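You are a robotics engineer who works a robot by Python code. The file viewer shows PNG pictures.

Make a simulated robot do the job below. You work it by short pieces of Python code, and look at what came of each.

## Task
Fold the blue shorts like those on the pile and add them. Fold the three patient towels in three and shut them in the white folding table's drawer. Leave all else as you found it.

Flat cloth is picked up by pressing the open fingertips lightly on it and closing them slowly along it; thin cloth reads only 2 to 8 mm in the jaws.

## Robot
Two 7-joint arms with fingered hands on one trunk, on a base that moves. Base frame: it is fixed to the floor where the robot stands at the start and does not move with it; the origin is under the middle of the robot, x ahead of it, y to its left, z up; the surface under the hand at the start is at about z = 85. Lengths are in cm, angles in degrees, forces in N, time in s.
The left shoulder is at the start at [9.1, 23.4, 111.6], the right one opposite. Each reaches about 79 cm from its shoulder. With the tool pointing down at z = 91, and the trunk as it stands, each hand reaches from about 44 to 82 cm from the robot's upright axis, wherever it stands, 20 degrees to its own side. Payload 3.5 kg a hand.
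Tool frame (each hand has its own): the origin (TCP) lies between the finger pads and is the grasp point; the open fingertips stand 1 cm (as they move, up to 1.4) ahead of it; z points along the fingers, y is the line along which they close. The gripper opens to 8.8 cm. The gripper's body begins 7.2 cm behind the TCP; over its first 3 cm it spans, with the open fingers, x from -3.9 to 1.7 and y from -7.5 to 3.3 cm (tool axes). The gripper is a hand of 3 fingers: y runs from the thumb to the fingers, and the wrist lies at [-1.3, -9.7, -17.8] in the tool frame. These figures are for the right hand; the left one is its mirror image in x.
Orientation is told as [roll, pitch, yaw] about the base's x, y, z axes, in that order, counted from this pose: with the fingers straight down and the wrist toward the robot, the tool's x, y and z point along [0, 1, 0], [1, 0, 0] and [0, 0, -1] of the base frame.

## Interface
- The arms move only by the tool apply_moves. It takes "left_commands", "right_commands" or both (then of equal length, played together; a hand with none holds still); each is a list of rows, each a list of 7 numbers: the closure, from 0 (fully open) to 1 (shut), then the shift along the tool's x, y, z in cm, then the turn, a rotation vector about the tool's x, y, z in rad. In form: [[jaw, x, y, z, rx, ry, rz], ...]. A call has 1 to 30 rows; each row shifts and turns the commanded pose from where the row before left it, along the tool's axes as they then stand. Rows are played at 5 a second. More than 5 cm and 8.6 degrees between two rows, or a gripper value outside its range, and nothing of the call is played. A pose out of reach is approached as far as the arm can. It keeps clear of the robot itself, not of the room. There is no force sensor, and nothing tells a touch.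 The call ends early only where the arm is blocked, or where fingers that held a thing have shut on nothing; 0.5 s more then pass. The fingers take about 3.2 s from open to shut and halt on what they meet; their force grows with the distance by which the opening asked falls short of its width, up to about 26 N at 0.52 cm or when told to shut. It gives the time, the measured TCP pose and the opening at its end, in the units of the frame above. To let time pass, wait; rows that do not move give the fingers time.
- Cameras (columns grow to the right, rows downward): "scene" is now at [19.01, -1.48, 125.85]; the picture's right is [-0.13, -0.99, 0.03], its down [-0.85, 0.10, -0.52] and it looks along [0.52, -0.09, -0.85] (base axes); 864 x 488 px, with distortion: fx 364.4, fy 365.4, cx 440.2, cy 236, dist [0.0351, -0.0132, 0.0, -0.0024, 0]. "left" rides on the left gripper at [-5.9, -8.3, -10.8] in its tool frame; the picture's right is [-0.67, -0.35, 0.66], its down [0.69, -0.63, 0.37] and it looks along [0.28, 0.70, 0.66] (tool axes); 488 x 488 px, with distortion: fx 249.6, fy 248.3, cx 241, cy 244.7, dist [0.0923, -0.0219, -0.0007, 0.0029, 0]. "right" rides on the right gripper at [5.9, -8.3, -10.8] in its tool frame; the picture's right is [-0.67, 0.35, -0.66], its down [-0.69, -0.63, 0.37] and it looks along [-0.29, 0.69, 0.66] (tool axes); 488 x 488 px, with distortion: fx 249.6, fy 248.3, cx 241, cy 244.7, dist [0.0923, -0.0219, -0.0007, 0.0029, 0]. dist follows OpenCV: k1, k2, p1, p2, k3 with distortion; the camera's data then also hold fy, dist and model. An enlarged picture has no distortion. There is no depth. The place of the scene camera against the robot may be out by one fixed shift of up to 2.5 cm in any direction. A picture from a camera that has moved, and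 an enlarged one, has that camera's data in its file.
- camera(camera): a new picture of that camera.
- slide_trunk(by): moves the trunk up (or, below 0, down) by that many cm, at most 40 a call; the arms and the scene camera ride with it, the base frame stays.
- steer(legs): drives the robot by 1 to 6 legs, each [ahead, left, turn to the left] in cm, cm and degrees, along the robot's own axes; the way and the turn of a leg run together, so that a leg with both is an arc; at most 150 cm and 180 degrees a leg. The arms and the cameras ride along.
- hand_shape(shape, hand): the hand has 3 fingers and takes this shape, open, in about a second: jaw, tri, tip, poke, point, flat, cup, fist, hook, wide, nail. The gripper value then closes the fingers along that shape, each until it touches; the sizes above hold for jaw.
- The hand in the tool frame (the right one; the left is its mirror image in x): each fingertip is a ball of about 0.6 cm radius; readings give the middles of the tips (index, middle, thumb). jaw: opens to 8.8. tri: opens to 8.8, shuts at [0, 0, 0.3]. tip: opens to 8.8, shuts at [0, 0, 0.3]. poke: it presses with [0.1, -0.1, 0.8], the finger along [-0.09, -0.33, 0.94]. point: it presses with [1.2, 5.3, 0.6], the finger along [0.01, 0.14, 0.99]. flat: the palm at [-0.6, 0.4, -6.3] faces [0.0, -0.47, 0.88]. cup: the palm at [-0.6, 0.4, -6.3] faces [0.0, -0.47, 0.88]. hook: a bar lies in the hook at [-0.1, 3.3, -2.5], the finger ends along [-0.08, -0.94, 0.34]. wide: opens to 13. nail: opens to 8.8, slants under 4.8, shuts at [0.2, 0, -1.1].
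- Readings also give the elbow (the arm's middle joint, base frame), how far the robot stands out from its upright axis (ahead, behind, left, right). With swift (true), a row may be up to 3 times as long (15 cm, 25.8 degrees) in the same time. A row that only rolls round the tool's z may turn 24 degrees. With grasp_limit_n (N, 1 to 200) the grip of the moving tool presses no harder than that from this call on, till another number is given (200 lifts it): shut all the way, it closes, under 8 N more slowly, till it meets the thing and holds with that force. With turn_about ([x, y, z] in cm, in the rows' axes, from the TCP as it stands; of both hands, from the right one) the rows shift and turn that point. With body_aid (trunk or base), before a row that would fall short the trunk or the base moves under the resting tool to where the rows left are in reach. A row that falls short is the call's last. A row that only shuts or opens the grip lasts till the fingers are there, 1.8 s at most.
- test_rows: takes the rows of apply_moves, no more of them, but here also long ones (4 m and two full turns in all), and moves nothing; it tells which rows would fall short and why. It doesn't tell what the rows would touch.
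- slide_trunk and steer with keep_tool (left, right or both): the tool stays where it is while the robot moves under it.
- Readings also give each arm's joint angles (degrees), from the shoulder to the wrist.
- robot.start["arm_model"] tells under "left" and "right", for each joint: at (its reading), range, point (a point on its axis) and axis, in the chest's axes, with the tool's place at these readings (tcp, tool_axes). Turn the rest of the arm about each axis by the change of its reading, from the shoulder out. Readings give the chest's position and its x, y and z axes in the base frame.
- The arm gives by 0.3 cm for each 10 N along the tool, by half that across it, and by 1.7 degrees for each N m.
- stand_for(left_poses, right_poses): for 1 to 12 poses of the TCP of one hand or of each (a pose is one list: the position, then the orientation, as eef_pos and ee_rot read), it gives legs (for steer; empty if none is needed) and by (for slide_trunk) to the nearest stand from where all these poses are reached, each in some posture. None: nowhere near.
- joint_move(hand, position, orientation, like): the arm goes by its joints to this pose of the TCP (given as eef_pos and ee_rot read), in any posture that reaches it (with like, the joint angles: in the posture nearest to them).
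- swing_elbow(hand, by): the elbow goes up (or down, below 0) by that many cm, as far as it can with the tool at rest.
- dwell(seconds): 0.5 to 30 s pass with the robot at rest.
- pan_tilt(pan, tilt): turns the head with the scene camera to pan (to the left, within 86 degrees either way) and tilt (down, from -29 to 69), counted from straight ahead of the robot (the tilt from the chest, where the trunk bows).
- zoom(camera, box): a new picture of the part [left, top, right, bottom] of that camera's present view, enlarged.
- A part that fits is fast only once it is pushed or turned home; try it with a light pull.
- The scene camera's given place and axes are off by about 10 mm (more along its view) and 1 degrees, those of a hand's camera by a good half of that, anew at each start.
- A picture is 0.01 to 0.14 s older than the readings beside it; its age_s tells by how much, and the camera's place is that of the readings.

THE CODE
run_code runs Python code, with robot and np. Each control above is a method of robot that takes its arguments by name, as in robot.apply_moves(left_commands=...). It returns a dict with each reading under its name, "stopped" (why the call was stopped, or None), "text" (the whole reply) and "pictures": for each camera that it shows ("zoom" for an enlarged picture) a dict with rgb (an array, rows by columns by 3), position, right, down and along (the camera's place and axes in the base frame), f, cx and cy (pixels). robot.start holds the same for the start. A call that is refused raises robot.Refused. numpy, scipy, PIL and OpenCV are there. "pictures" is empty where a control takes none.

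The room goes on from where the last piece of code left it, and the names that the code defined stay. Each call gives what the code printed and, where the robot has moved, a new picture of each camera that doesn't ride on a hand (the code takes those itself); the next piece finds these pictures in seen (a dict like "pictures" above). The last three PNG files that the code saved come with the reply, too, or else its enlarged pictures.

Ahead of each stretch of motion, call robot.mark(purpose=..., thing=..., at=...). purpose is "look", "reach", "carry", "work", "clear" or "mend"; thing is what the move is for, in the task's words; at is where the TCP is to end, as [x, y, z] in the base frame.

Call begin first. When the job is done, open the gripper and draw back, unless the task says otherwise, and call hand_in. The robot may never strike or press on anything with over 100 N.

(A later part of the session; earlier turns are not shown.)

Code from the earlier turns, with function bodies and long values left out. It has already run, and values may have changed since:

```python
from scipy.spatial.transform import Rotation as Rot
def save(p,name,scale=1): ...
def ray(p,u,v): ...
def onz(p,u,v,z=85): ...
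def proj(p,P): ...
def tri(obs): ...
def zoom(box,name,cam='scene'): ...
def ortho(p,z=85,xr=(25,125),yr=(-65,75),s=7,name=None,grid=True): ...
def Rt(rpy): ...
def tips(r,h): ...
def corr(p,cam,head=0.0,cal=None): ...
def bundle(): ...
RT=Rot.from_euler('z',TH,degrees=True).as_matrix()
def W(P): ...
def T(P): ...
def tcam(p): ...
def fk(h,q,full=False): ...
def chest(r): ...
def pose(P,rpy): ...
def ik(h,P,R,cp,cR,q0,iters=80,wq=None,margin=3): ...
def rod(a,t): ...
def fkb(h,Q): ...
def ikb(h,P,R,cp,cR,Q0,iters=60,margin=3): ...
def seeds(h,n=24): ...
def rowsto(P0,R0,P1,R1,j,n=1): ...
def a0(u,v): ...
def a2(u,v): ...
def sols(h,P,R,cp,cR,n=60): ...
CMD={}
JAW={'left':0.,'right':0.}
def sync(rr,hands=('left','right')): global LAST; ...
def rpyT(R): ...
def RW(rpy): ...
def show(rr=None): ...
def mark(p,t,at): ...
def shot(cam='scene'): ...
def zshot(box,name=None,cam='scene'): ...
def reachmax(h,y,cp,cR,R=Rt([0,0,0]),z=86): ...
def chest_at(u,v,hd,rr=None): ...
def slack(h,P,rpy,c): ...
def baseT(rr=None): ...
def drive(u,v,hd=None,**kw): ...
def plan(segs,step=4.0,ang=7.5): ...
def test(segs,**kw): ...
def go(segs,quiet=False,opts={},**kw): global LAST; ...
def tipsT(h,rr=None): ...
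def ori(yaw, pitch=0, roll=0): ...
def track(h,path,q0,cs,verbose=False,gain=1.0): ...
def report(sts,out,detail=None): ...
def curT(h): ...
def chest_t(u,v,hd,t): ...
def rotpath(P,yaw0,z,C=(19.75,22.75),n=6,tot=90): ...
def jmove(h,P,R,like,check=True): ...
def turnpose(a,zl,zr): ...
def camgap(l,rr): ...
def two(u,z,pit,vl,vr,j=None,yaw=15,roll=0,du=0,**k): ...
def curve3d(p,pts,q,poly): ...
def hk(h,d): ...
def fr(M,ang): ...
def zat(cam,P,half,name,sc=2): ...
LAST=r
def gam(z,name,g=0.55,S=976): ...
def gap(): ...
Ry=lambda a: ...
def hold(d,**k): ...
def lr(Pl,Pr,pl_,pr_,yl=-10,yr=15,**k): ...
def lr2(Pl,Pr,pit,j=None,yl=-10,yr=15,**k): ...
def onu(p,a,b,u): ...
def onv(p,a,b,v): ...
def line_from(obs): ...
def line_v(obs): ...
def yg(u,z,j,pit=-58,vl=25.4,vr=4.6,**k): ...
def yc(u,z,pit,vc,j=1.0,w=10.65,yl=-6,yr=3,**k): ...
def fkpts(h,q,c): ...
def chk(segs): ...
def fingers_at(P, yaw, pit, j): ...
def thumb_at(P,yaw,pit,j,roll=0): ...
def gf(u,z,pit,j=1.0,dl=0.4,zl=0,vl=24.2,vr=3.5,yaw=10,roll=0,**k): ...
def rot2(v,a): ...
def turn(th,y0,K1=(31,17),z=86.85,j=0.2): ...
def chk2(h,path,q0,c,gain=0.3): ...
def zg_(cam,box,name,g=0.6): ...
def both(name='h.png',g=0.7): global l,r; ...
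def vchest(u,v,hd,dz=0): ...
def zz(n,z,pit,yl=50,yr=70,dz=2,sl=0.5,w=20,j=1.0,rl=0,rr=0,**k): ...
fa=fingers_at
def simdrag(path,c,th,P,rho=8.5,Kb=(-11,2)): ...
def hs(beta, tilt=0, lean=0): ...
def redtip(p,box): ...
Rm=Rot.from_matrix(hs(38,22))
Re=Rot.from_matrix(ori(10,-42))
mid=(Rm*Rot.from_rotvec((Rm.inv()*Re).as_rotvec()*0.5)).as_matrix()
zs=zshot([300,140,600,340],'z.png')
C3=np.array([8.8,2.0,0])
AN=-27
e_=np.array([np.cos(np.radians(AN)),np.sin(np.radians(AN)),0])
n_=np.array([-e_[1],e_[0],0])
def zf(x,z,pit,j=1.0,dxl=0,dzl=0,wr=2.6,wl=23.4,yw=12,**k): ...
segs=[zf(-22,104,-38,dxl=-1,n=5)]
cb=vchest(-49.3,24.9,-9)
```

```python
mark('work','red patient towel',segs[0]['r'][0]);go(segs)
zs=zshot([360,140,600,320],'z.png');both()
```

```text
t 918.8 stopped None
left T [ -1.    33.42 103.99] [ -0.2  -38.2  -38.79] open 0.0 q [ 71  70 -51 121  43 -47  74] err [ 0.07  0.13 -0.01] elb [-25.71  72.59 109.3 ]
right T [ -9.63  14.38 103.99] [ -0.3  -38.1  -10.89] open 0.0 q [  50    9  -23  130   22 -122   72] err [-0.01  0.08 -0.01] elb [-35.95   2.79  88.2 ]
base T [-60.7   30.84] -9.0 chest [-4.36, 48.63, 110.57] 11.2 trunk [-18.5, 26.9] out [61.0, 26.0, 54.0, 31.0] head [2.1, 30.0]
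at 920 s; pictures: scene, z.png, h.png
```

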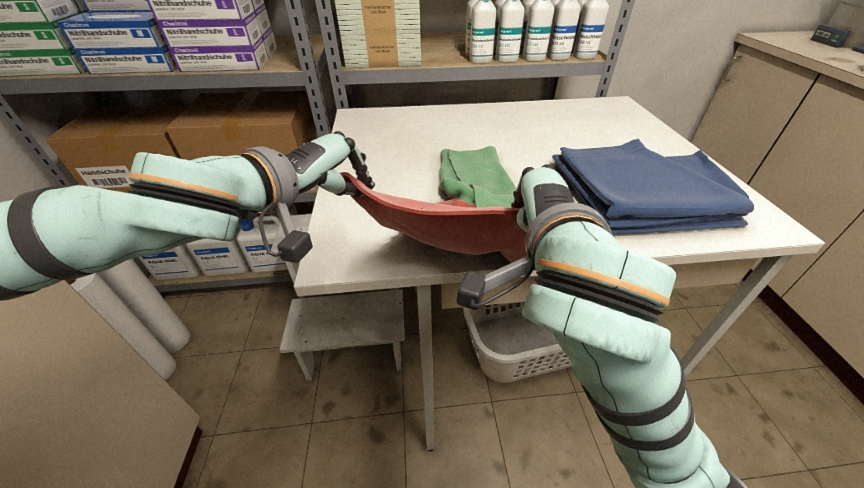

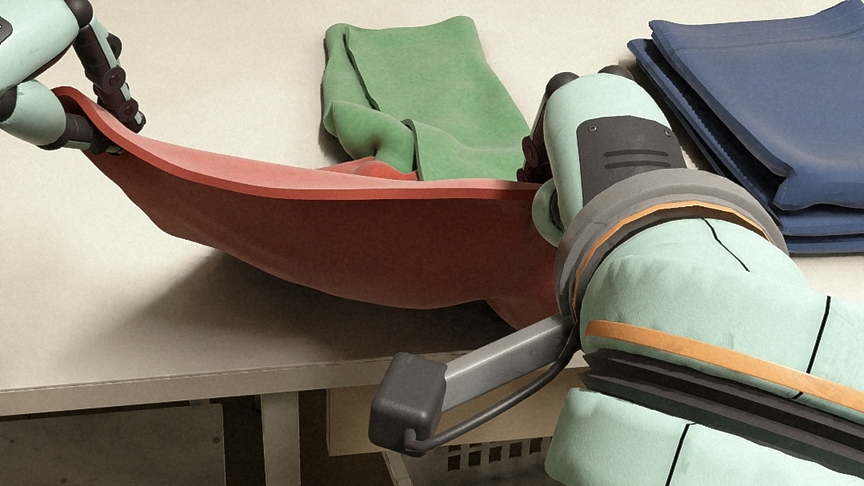

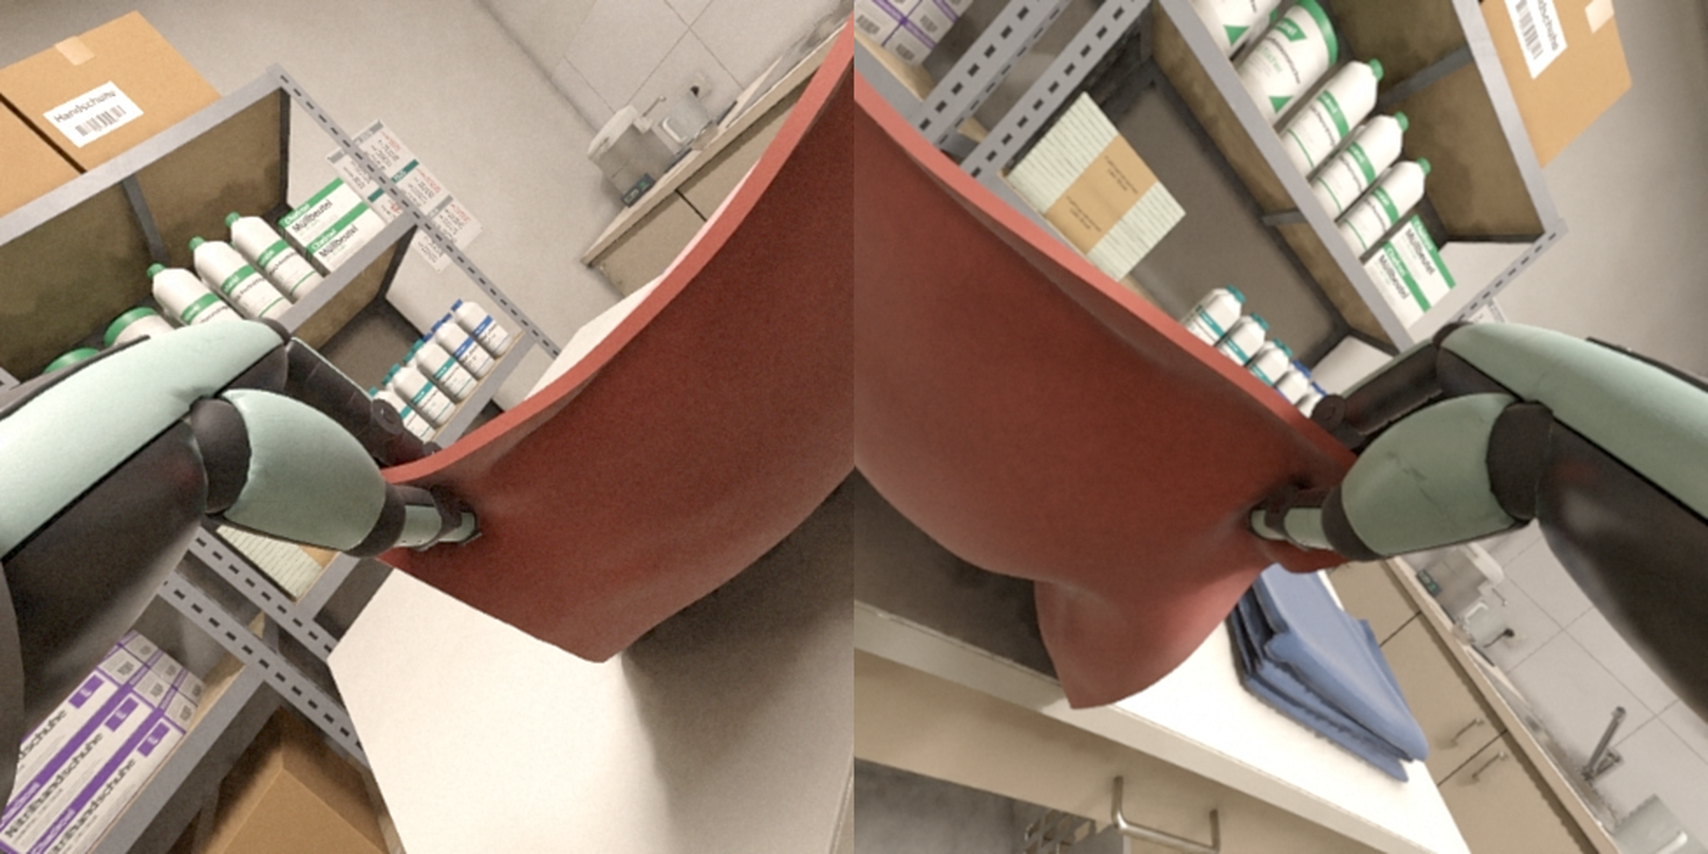

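```python
mark('work','red patient towel',zf(-9,104,-38)['r'][0])
rr=drive(-49.3,24.9);JAW['left']=JAW['right']=1.0;show()
segs=[zf(-3,101.5,-20,n=4)]
if test(segs): go(segs)
zs=zshot([300,170,600,370],'z.png');ortho(zs,85.8,(-8,40),(-10,40),18,'o.png');both()
```

```text
t 921.5 stopped None
left T [ 10.34  27.53 104.07] [ -0.1  -38.2  -38.79] open 0.0 q [ 71  70 -51 121  43 -47  74] err [0. 0. 0.] elb [-14.22  66.78 109.3 ]
right T [  1.76   8.53 104.03] [ -0.2  -38.2  -10.79] open 0.0 q [  50    9  -23  131   22 -122   72] err [0. 0. 0.] elb [-24.56  -3.04  88.2 ]
base T [-49.35  25.13] -8.8 chest [4.85, 39.67, 110.58] 11.2 trunk [-18.5, 26.9] out [60.0, 26.0, 53.0, 31.0] head [2.1, 30.0]
4 rows: every row is in reach
t 923.6 stopped None
left T [ 16.75  24.16 101.48] [  0.1  -19.8  -39.09] open 0.0 q [ 90  58 -65  95  75 -52  52] err [-0.   -0.06 -0.02] elb [ -9.42  59.25 113.  ]
right T [  7.4    5.57 101.43] [  0.1  -19.9  -11.09] open 0.0 q [  59   12  -13  113   44 -130   76] err [ 0.09 -0.11 -0.07] elb [-21.02  -4.37  92.2 ]
base T [-49.37  25.13] -8.8 chest [4.91, 39.59, 110.56] 11.3 trunk [-18.5, 26.9] out [68.0, 26.0, 47.0, 31.0] head [2.1, 30.0]
at 924 s; pictures: scene, z.png, o.png, h.png
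```

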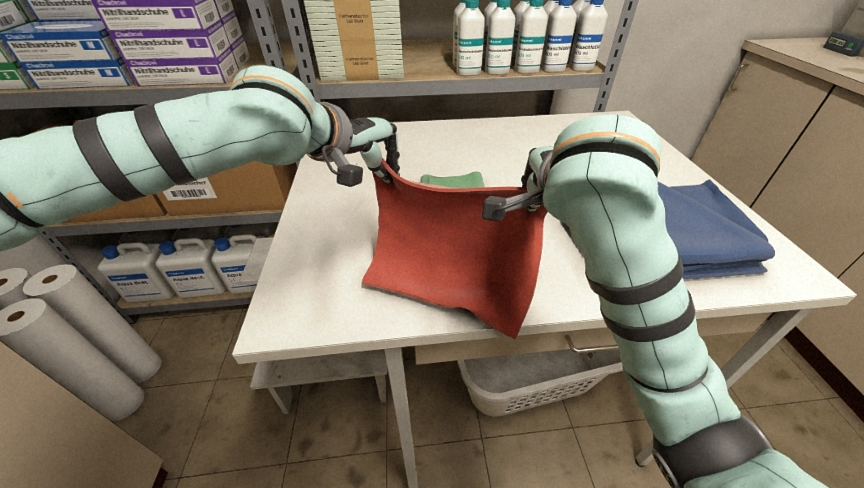

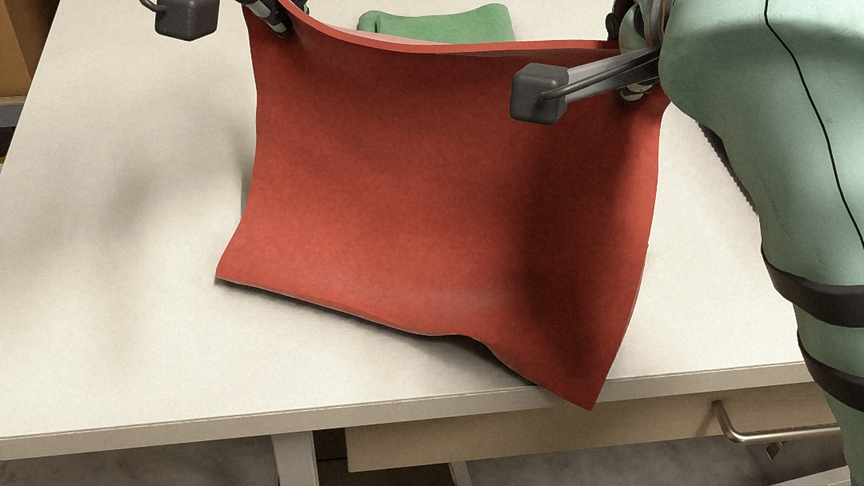

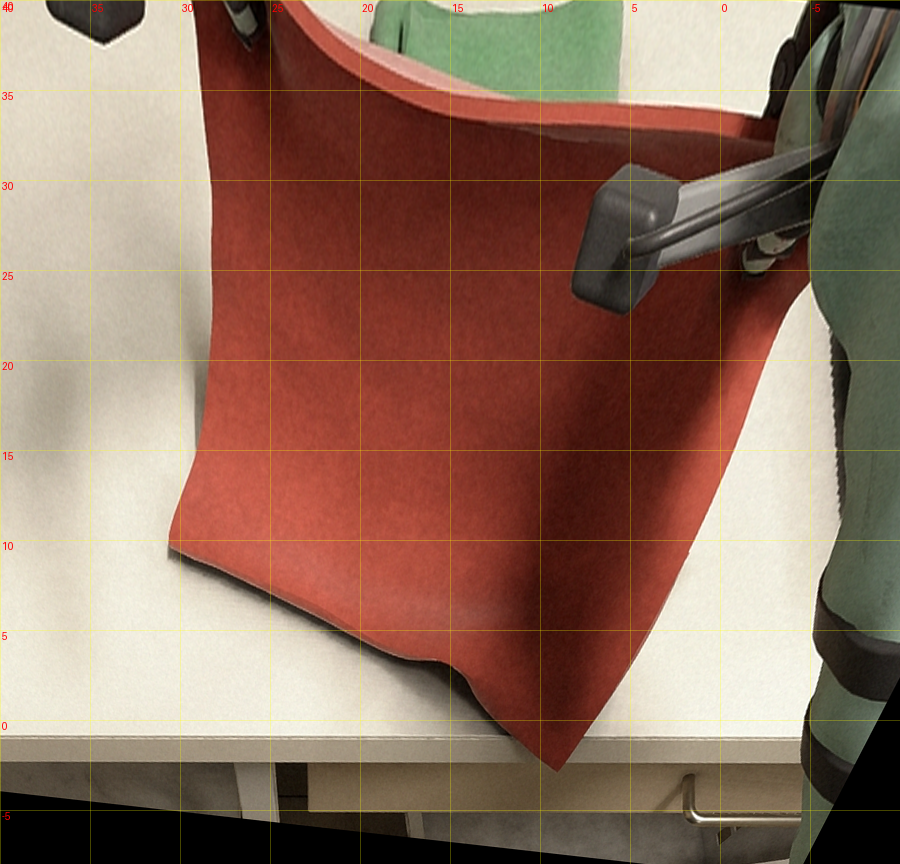

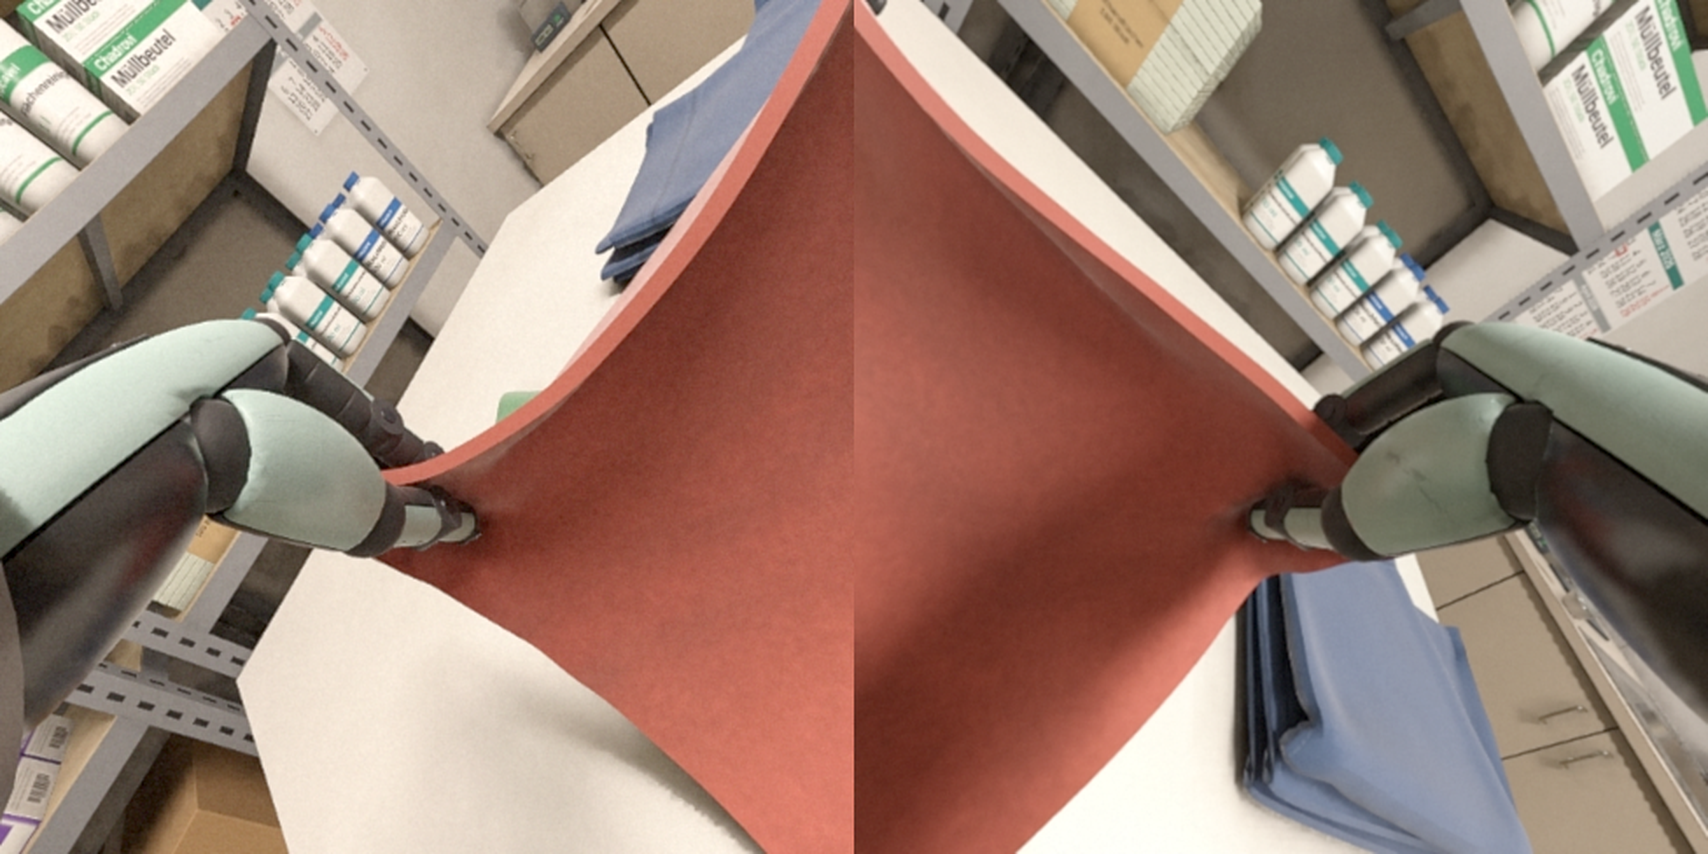

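```python
segs=[zf(1.5,98,-10,n=3),zf(5,94.5,-3,n=4)]
if test(segs):
    mark('work','red patient towel',segs[-1]['r'][0]);go(segs)
zs=zshot([300,170,600,370],'z.png');ortho(zs,85.8,(-8,40),(-10,40),18,'o.png');both()
def xw(P): d=np.array([P[0],P[1],0])-C3;return np.round([d@e_,d@n_],1)
```

```text
7 rows: every row is in reach
t 926.2 stopped None
left T [23.99 20.45 94.47] [ -0.1   -3.2  -38.99] open 0.0 q [ 95  33 -67  48  98 -61  23] err [ 0.11 -0.13 -0.03] elb [ -6.64  45.99 111.  ]
right T [14.56  1.89 94.42] [ -0.2   -3.   -11.09] open 0.0 q [  66   16  -10   82   49 -116   65] err [ 0.13 -0.16 -0.08] elb [-18.8   -5.48  95.8 ]
base T [-49.37  25.13] -8.8 chest [4.95, 39.52, 110.56] 11.3 trunk [-18.5, 26.9] out [77.0, 26.0, 34.0, 32.0] head [2.1, 30.0]
at 928 s; pictures: scene, z.png, o.png, h.png
```

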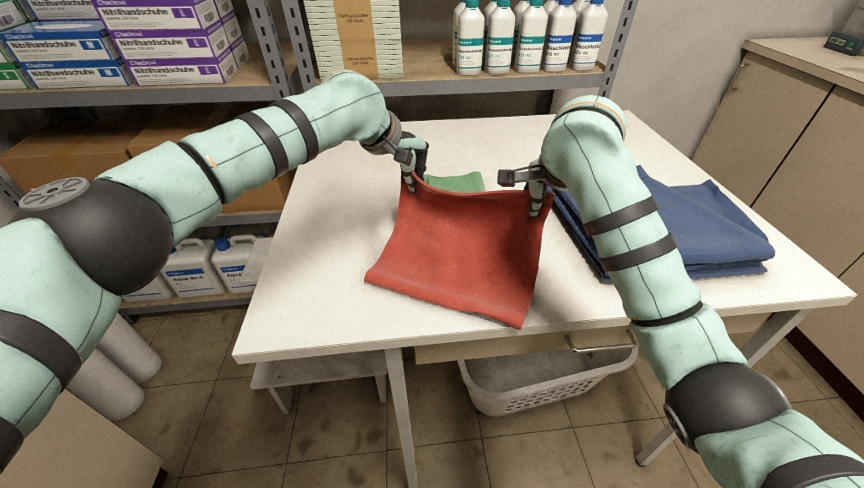

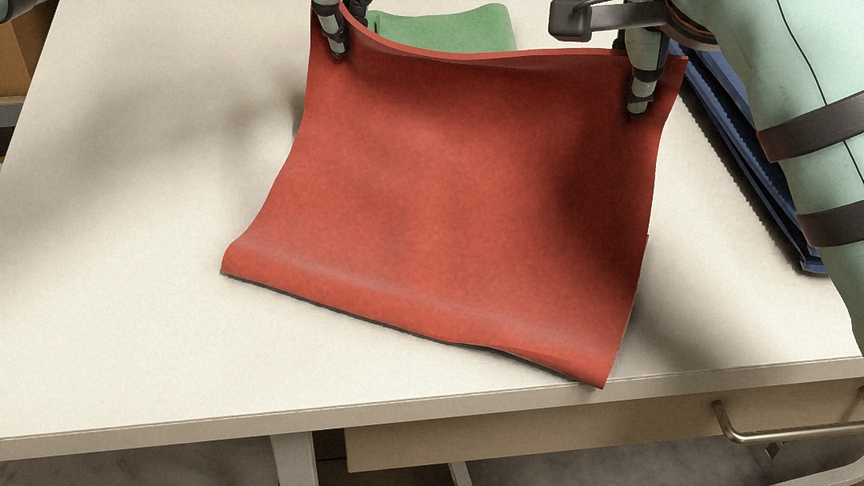

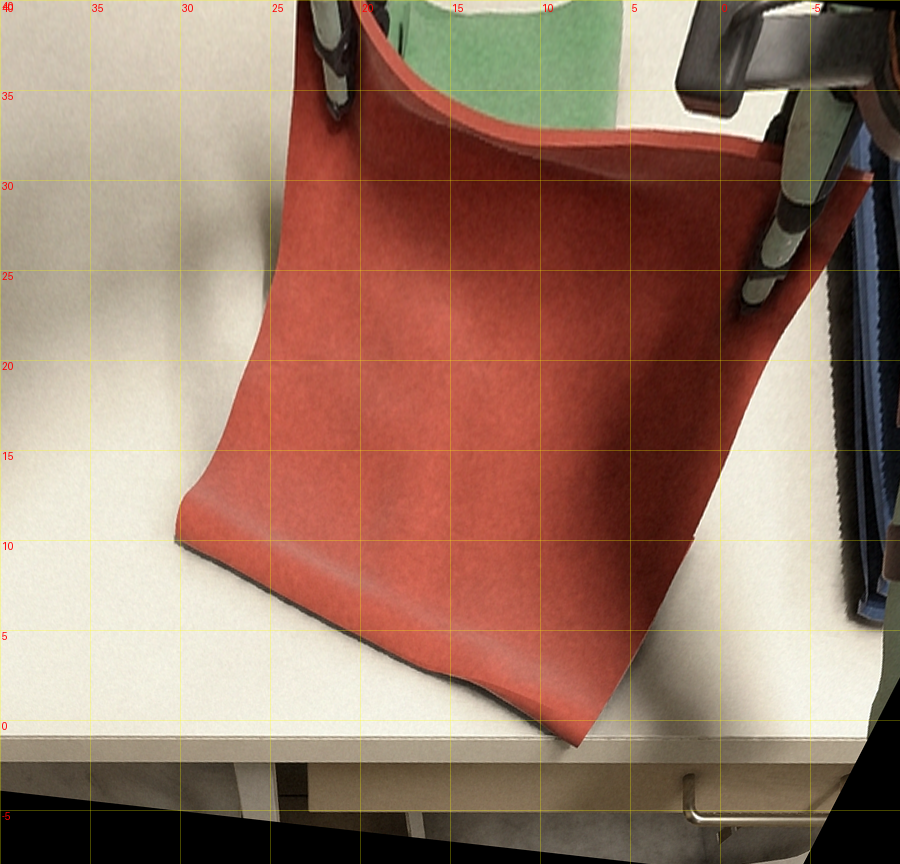

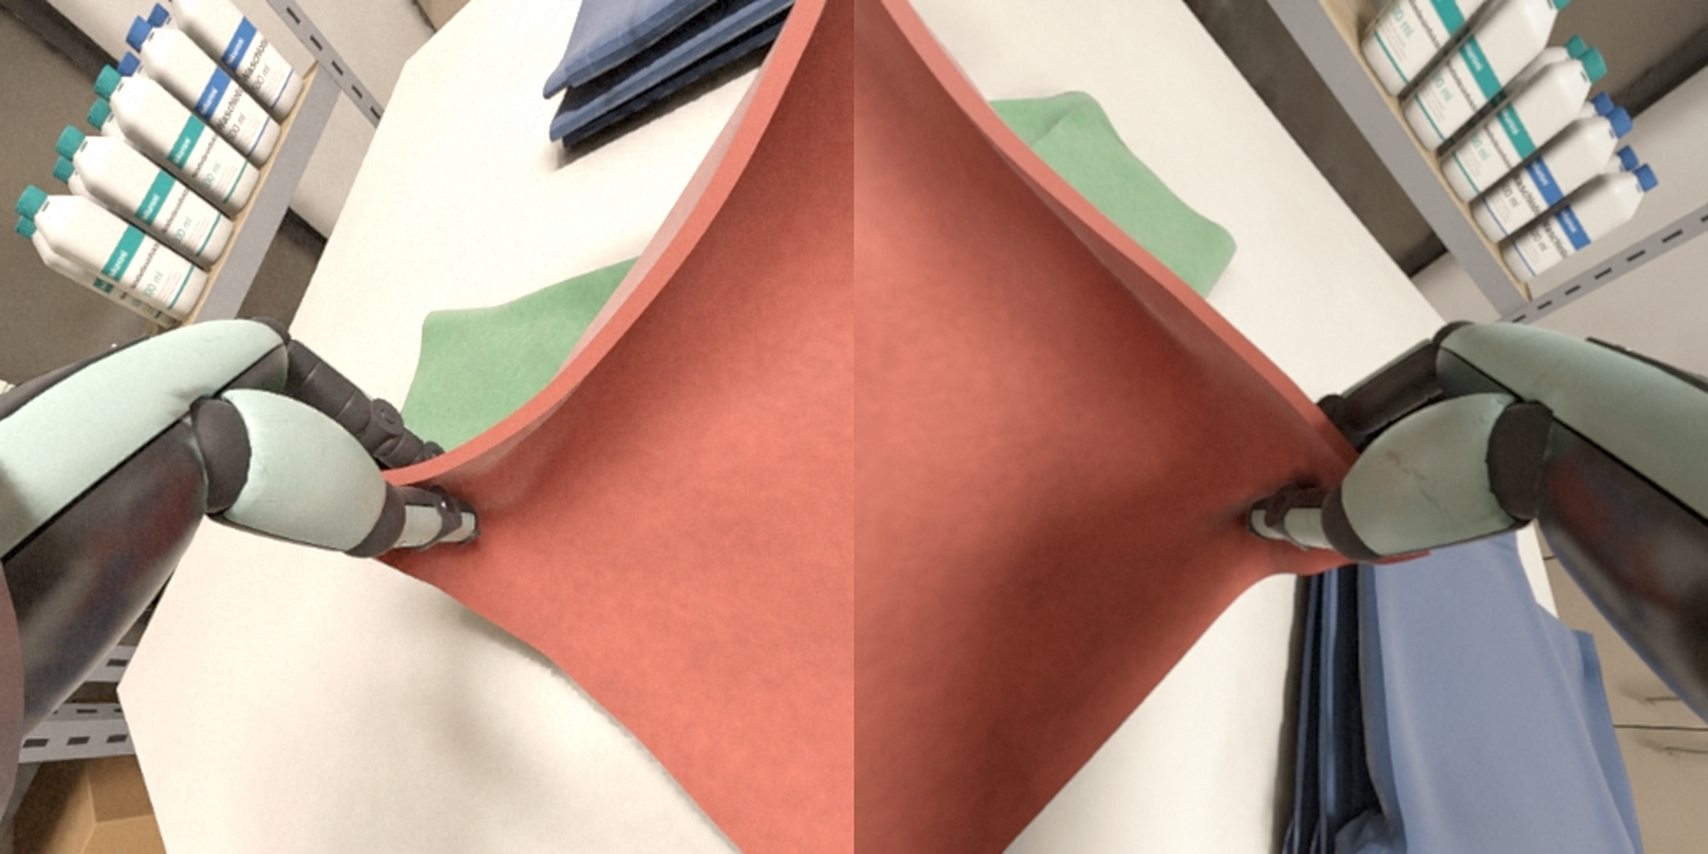

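```python
segs=[zf(1.5,95.3,-20,n=3),zf(-3,94.3,-36,n=3),zf(-6.5,91.8,-46,n=3),zf(-8.4,89,-52,n=3)]
chk(segs[-1:])
if test(segs):
    mark('work','red patient towel',segs[-1]['r'][0]);go(segs)
zs=zshot([300,170,600,370],'z.png');ortho(zs,86.5,(-8,40),(-10,40),18,'o.png');both()
```

```text
l [23.9 20.6 94.5] e0.0 m44 elb [ -6.  46. 111.] wr [ 16.  28. 112.]
l [11.9 26.7 89. ] e0.0 m37 elb [-20.  63.  91.] wr [-3. 40. 92.]
r [14.4  2.  94.5] e0.0 m38 elb [-19.  -6.  96.] wr [  4.   3. 112.]
r [ 2.5  8.1 89. ] e0.0 m24 elb [-34. -11.  84.] wr [-17.  11.  92.]
12 rows: every row is in reach
t 934.4 stopped None
left T [11.97 26.6  88.99] [ -0.1  -52.   -38.69] open 0.0 q [ 35  44 -34 107  -7 -23  67] err [ 0.03 -0.06 -0.01] elb [-20.88  62.56  90.2 ]
right T [ 2.57  8.08 88.98] [  0.3  -51.9  -11.19] open 0.0 q [ 32  26 -46 120 -22 -83  91] err [ 0.08 -0.05 -0.02] elb [-33.96 -11.65  84.6 ]
base T [-49.37  25.13] -8.8 chest [4.8, 39.64, 110.55] 11.2 trunk [-18.5, 26.9] out [62.0, 26.0, 49.0, 41.0] head [2.1, 30.0]
at 936 s; pictures: scene, z.png, o.png, h.png
```

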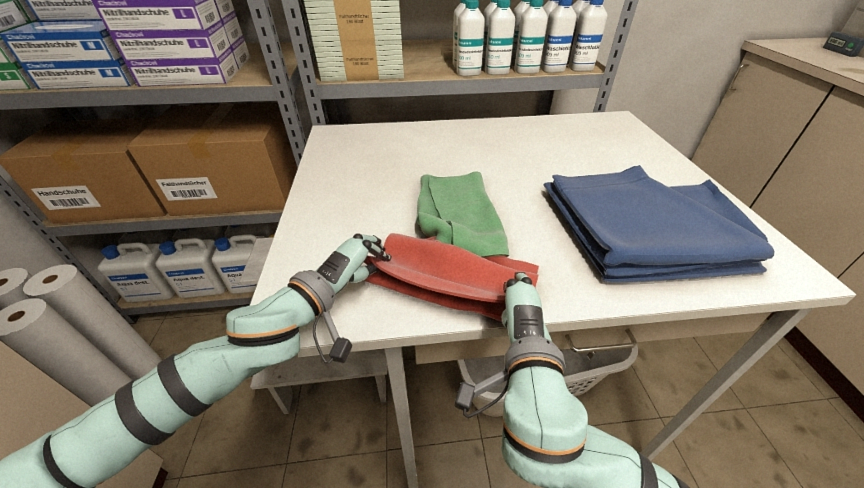

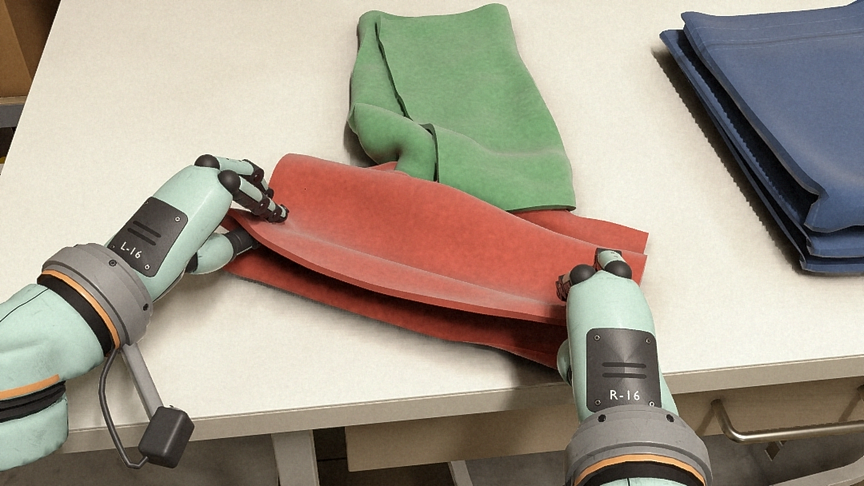

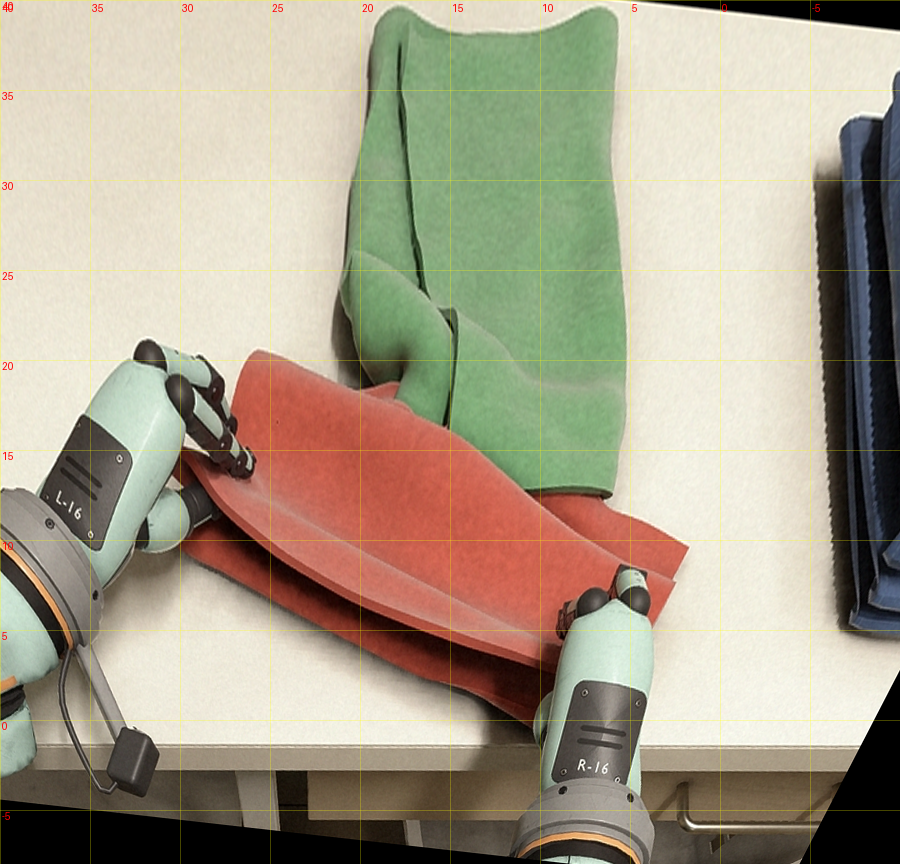

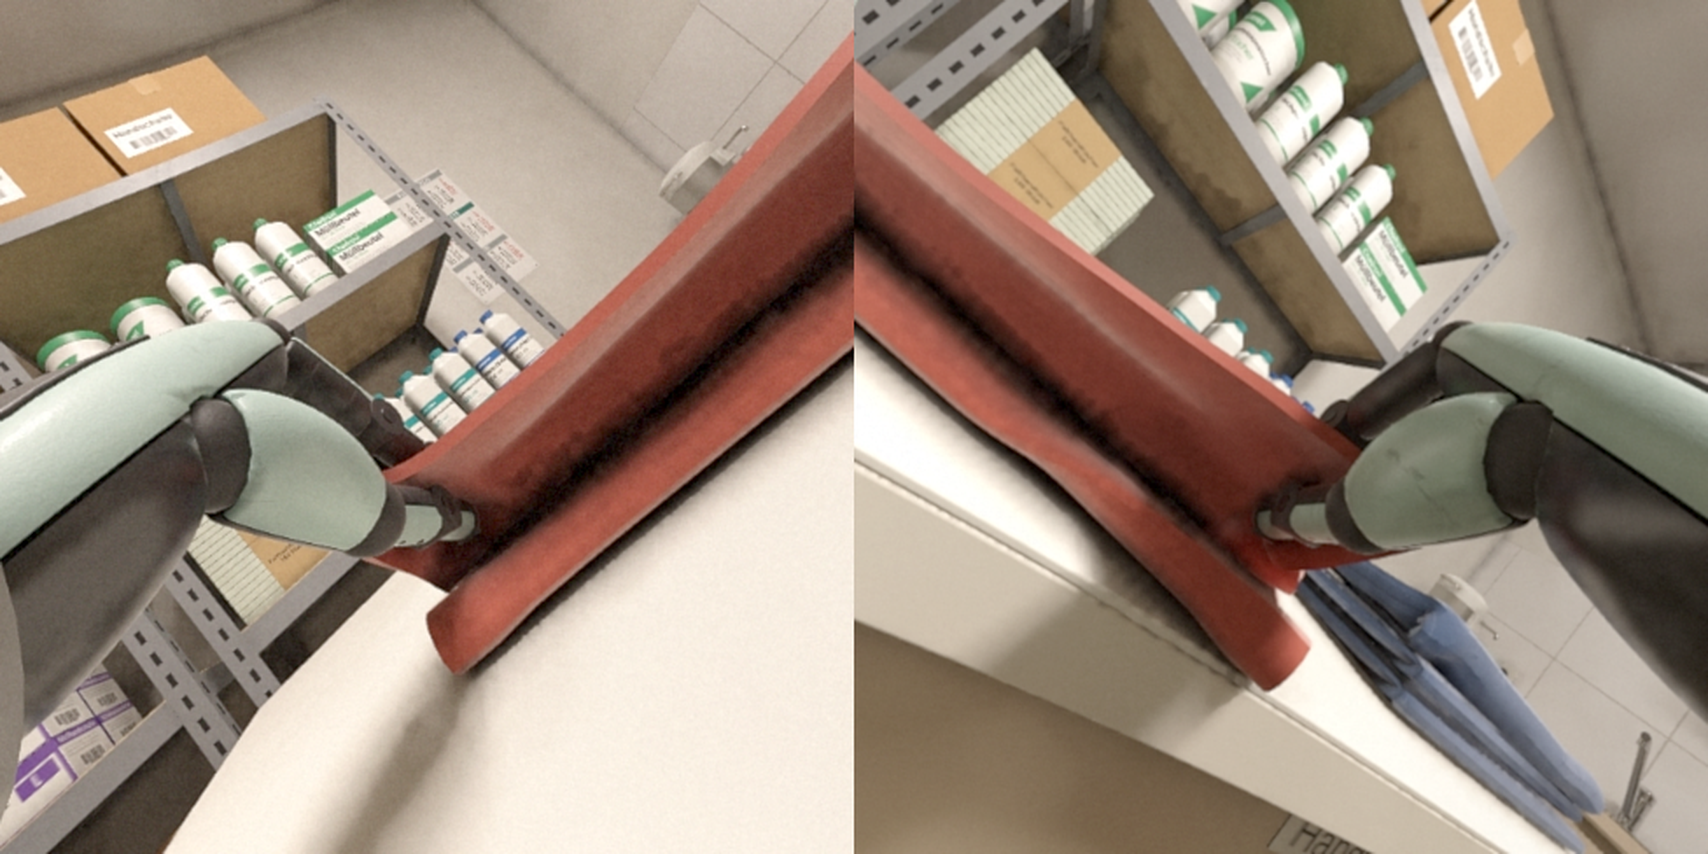

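```python
segs=[zf(-8.0,89.2,-50,j=0.8,n=3),zf(-8.3,89.6,-45,j=0.6,n=3),zf(-12.5,89.9,-38,j=0.55,n=4),zf(-13.5,93,-25,j=0.55,n=2)]
if test(segs):
    mark('clear','red patient towel',segs[-1]['r'][0]);go(segs)
zs=zshot([300,170,600,370],'z.png');ortho(zs,86.5,(-8,42),(-10,40),18,'o.png');both()
```

```text
12 rows: every row is in reach
t 943.0 stopped None
left T [ 7.43 28.88 92.92] [  0.   -25.3  -38.89] open 3.84 q [ 61  67 -52 122  46 -53  69] err [ 0.04 -0.1  -0.08] elb [-15.2  66.9 104.9]
right T [-2.   10.32 92.95] [  0.1  -24.9  -10.89] open 3.78 q [  36    7  -30  131   20 -123   76] err [ 0.05 -0.13 -0.05] elb [-30.86  -2.24  83.6 ]
base T [-49.37  25.13] -8.8 chest [4.81, 39.7, 110.57] 11.2 trunk [-18.5, 26.9] out [60.0, 26.0, 54.0, 31.0] head [2.1, 30.0]
at 943 s; pictures: scene, z.png, o.png, h.png
```

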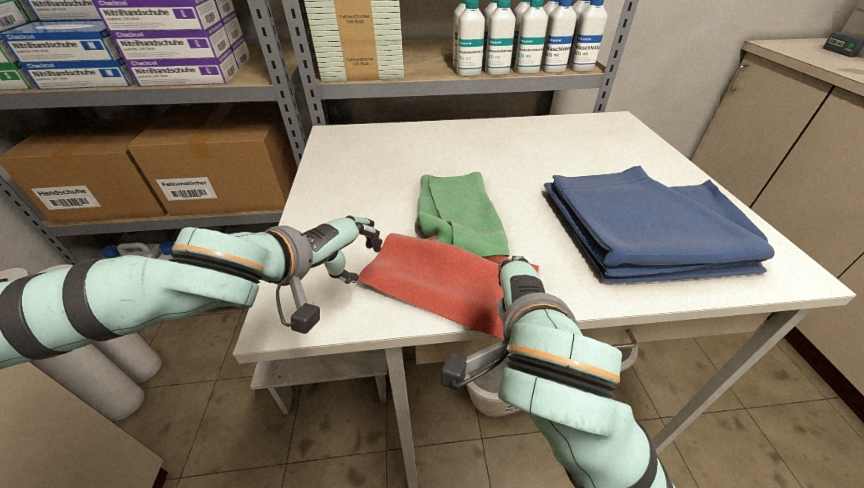

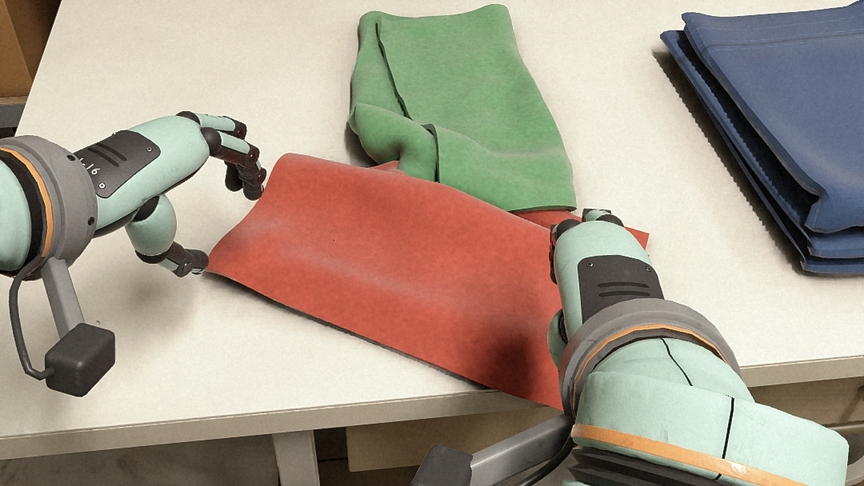

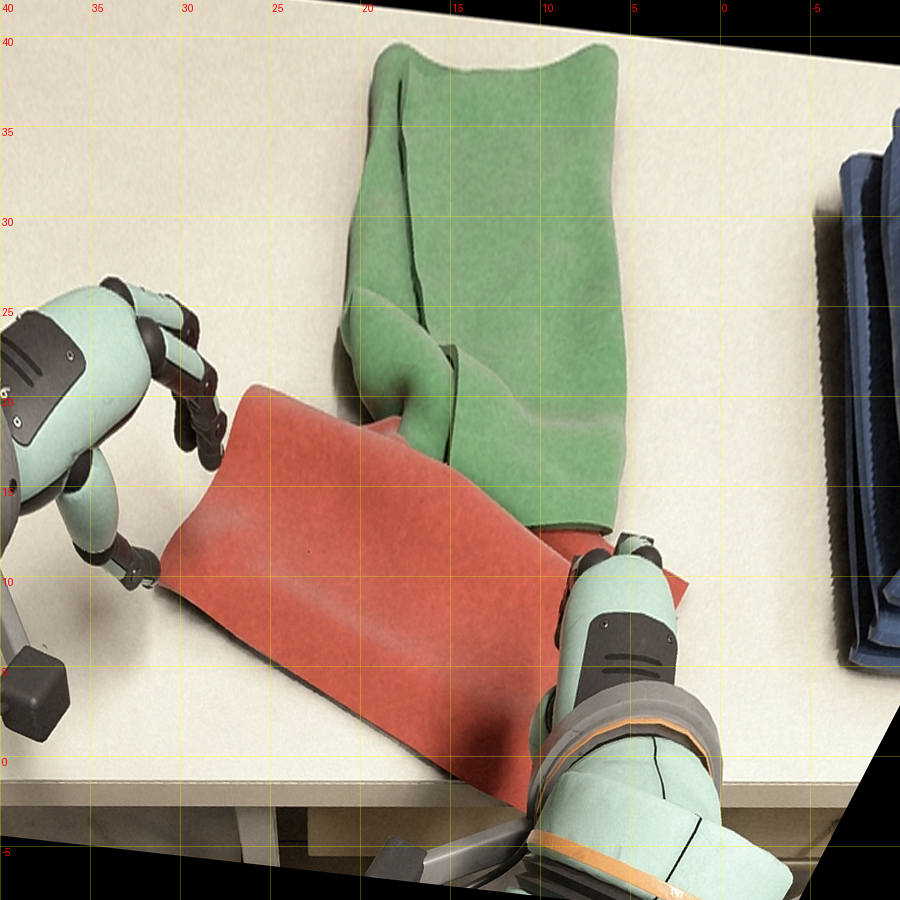

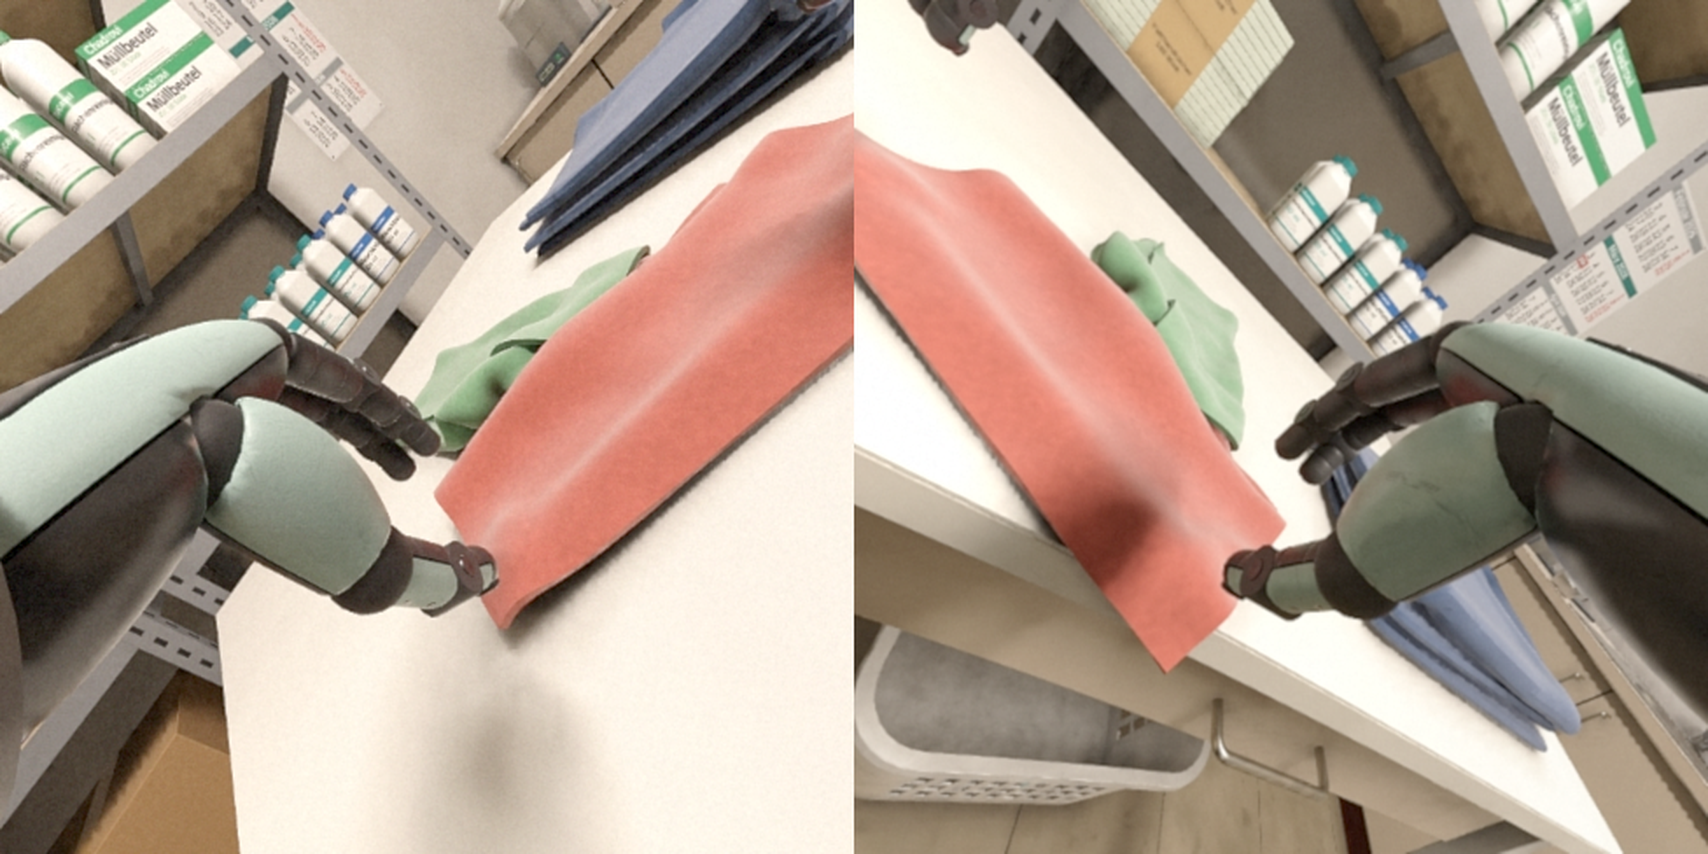

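```python
def PX(x,w,z): return C3+e_*x+n_*w+[0,0,z]
def pr(xl,xr,z,zl=None,pit=10,j=0.6,**k): return dict(l=fa(PX(xl,22.3,zl or z),AN-12,pit,j),r=fa(PX(xr,5,z),AN+18,pit,j),**k)
segs=[pr(-4.8,-5.2,90.5,pit=2,n=5),pr(-4.2,-4.6,87.35,zl=87.5,n=3),pr(-2.7,-1.8,87.35,zl=87.5,n=5)]
print([round(camgap(s['l'],s['r']),1) for s in segs]);chk(segs)
if test(segs):
    mark('work','red patient towel',segs[-1]['r'][0]);go(segs)
zs=zshot([300,170,600,370],'z.png');ortho(zs,86.5,(-8,42),(-10,40),18,'o.png');both()
```

```text
[np.float64(11.0), np.float64(10.1), np.float64(10.1)]
l [ 7.4 29.  93. ] e0.0 m22 elb [-15.  67. 105.] wr [ -4.  40. 105.]
l [12.8 25.5 90.9] e0.0 m27 elb [ -8.  57. 109.] wr [  7.  32. 109.]
l [13.4 25.2 88.2] e0.0 m58 elb [ -7.  54. 109.] wr [  9.  30. 107.]
l [14.7 24.5 88.2] e0.0 m64 elb [ -7.  52. 108.] wr [ 11.  30. 107.]
r [-2.  10.4 93. ] e0.0 m13 elb [-31.  -2.  84.] wr [-18.  12. 105.]
r [ 4.1  9.2 90.9] e0.0 m17 elb [-24.   4.  88.] wr [ -5.   9. 109.]
r [ 4.7  8.9 88. ] e0.0 m18 elb [-24.   3.  89.] wr [ -2.   9. 107.]
r [ 7.2  7.6 88. ] e0.0 m20 elb [-22.   1.  91.] wr [  1.   7. 107.]
13 rows: every row is in reach
t 946.7 stopped None
left T [14.81 24.46 88.12] [ -0.1   10.2  -39.19] open 3.56 q [ 87  42 -68  74  96 -75  42] err [ 0.06 -0.06 -0.07] elb [ -7.33  52.36 108.5 ]
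right T [ 7.19  7.53 88.  ] [ 0.    9.8  -8.99] open 3.47 q [  60   15  -20   90   66 -132   84] err [-0.03 -0.1  -0.04] elb [-20.92  -5.39  92.6 ]
base T [-49.37  25.13] -8.8 chest [4.89, 39.59, 110.6] 11.2 trunk [-18.5, 26.9] out [69.0, 26.0, 40.0, 32.0] head [2.1, 30.0]
at 947 s; pictures: scene, z.png, o.png, h.png
```

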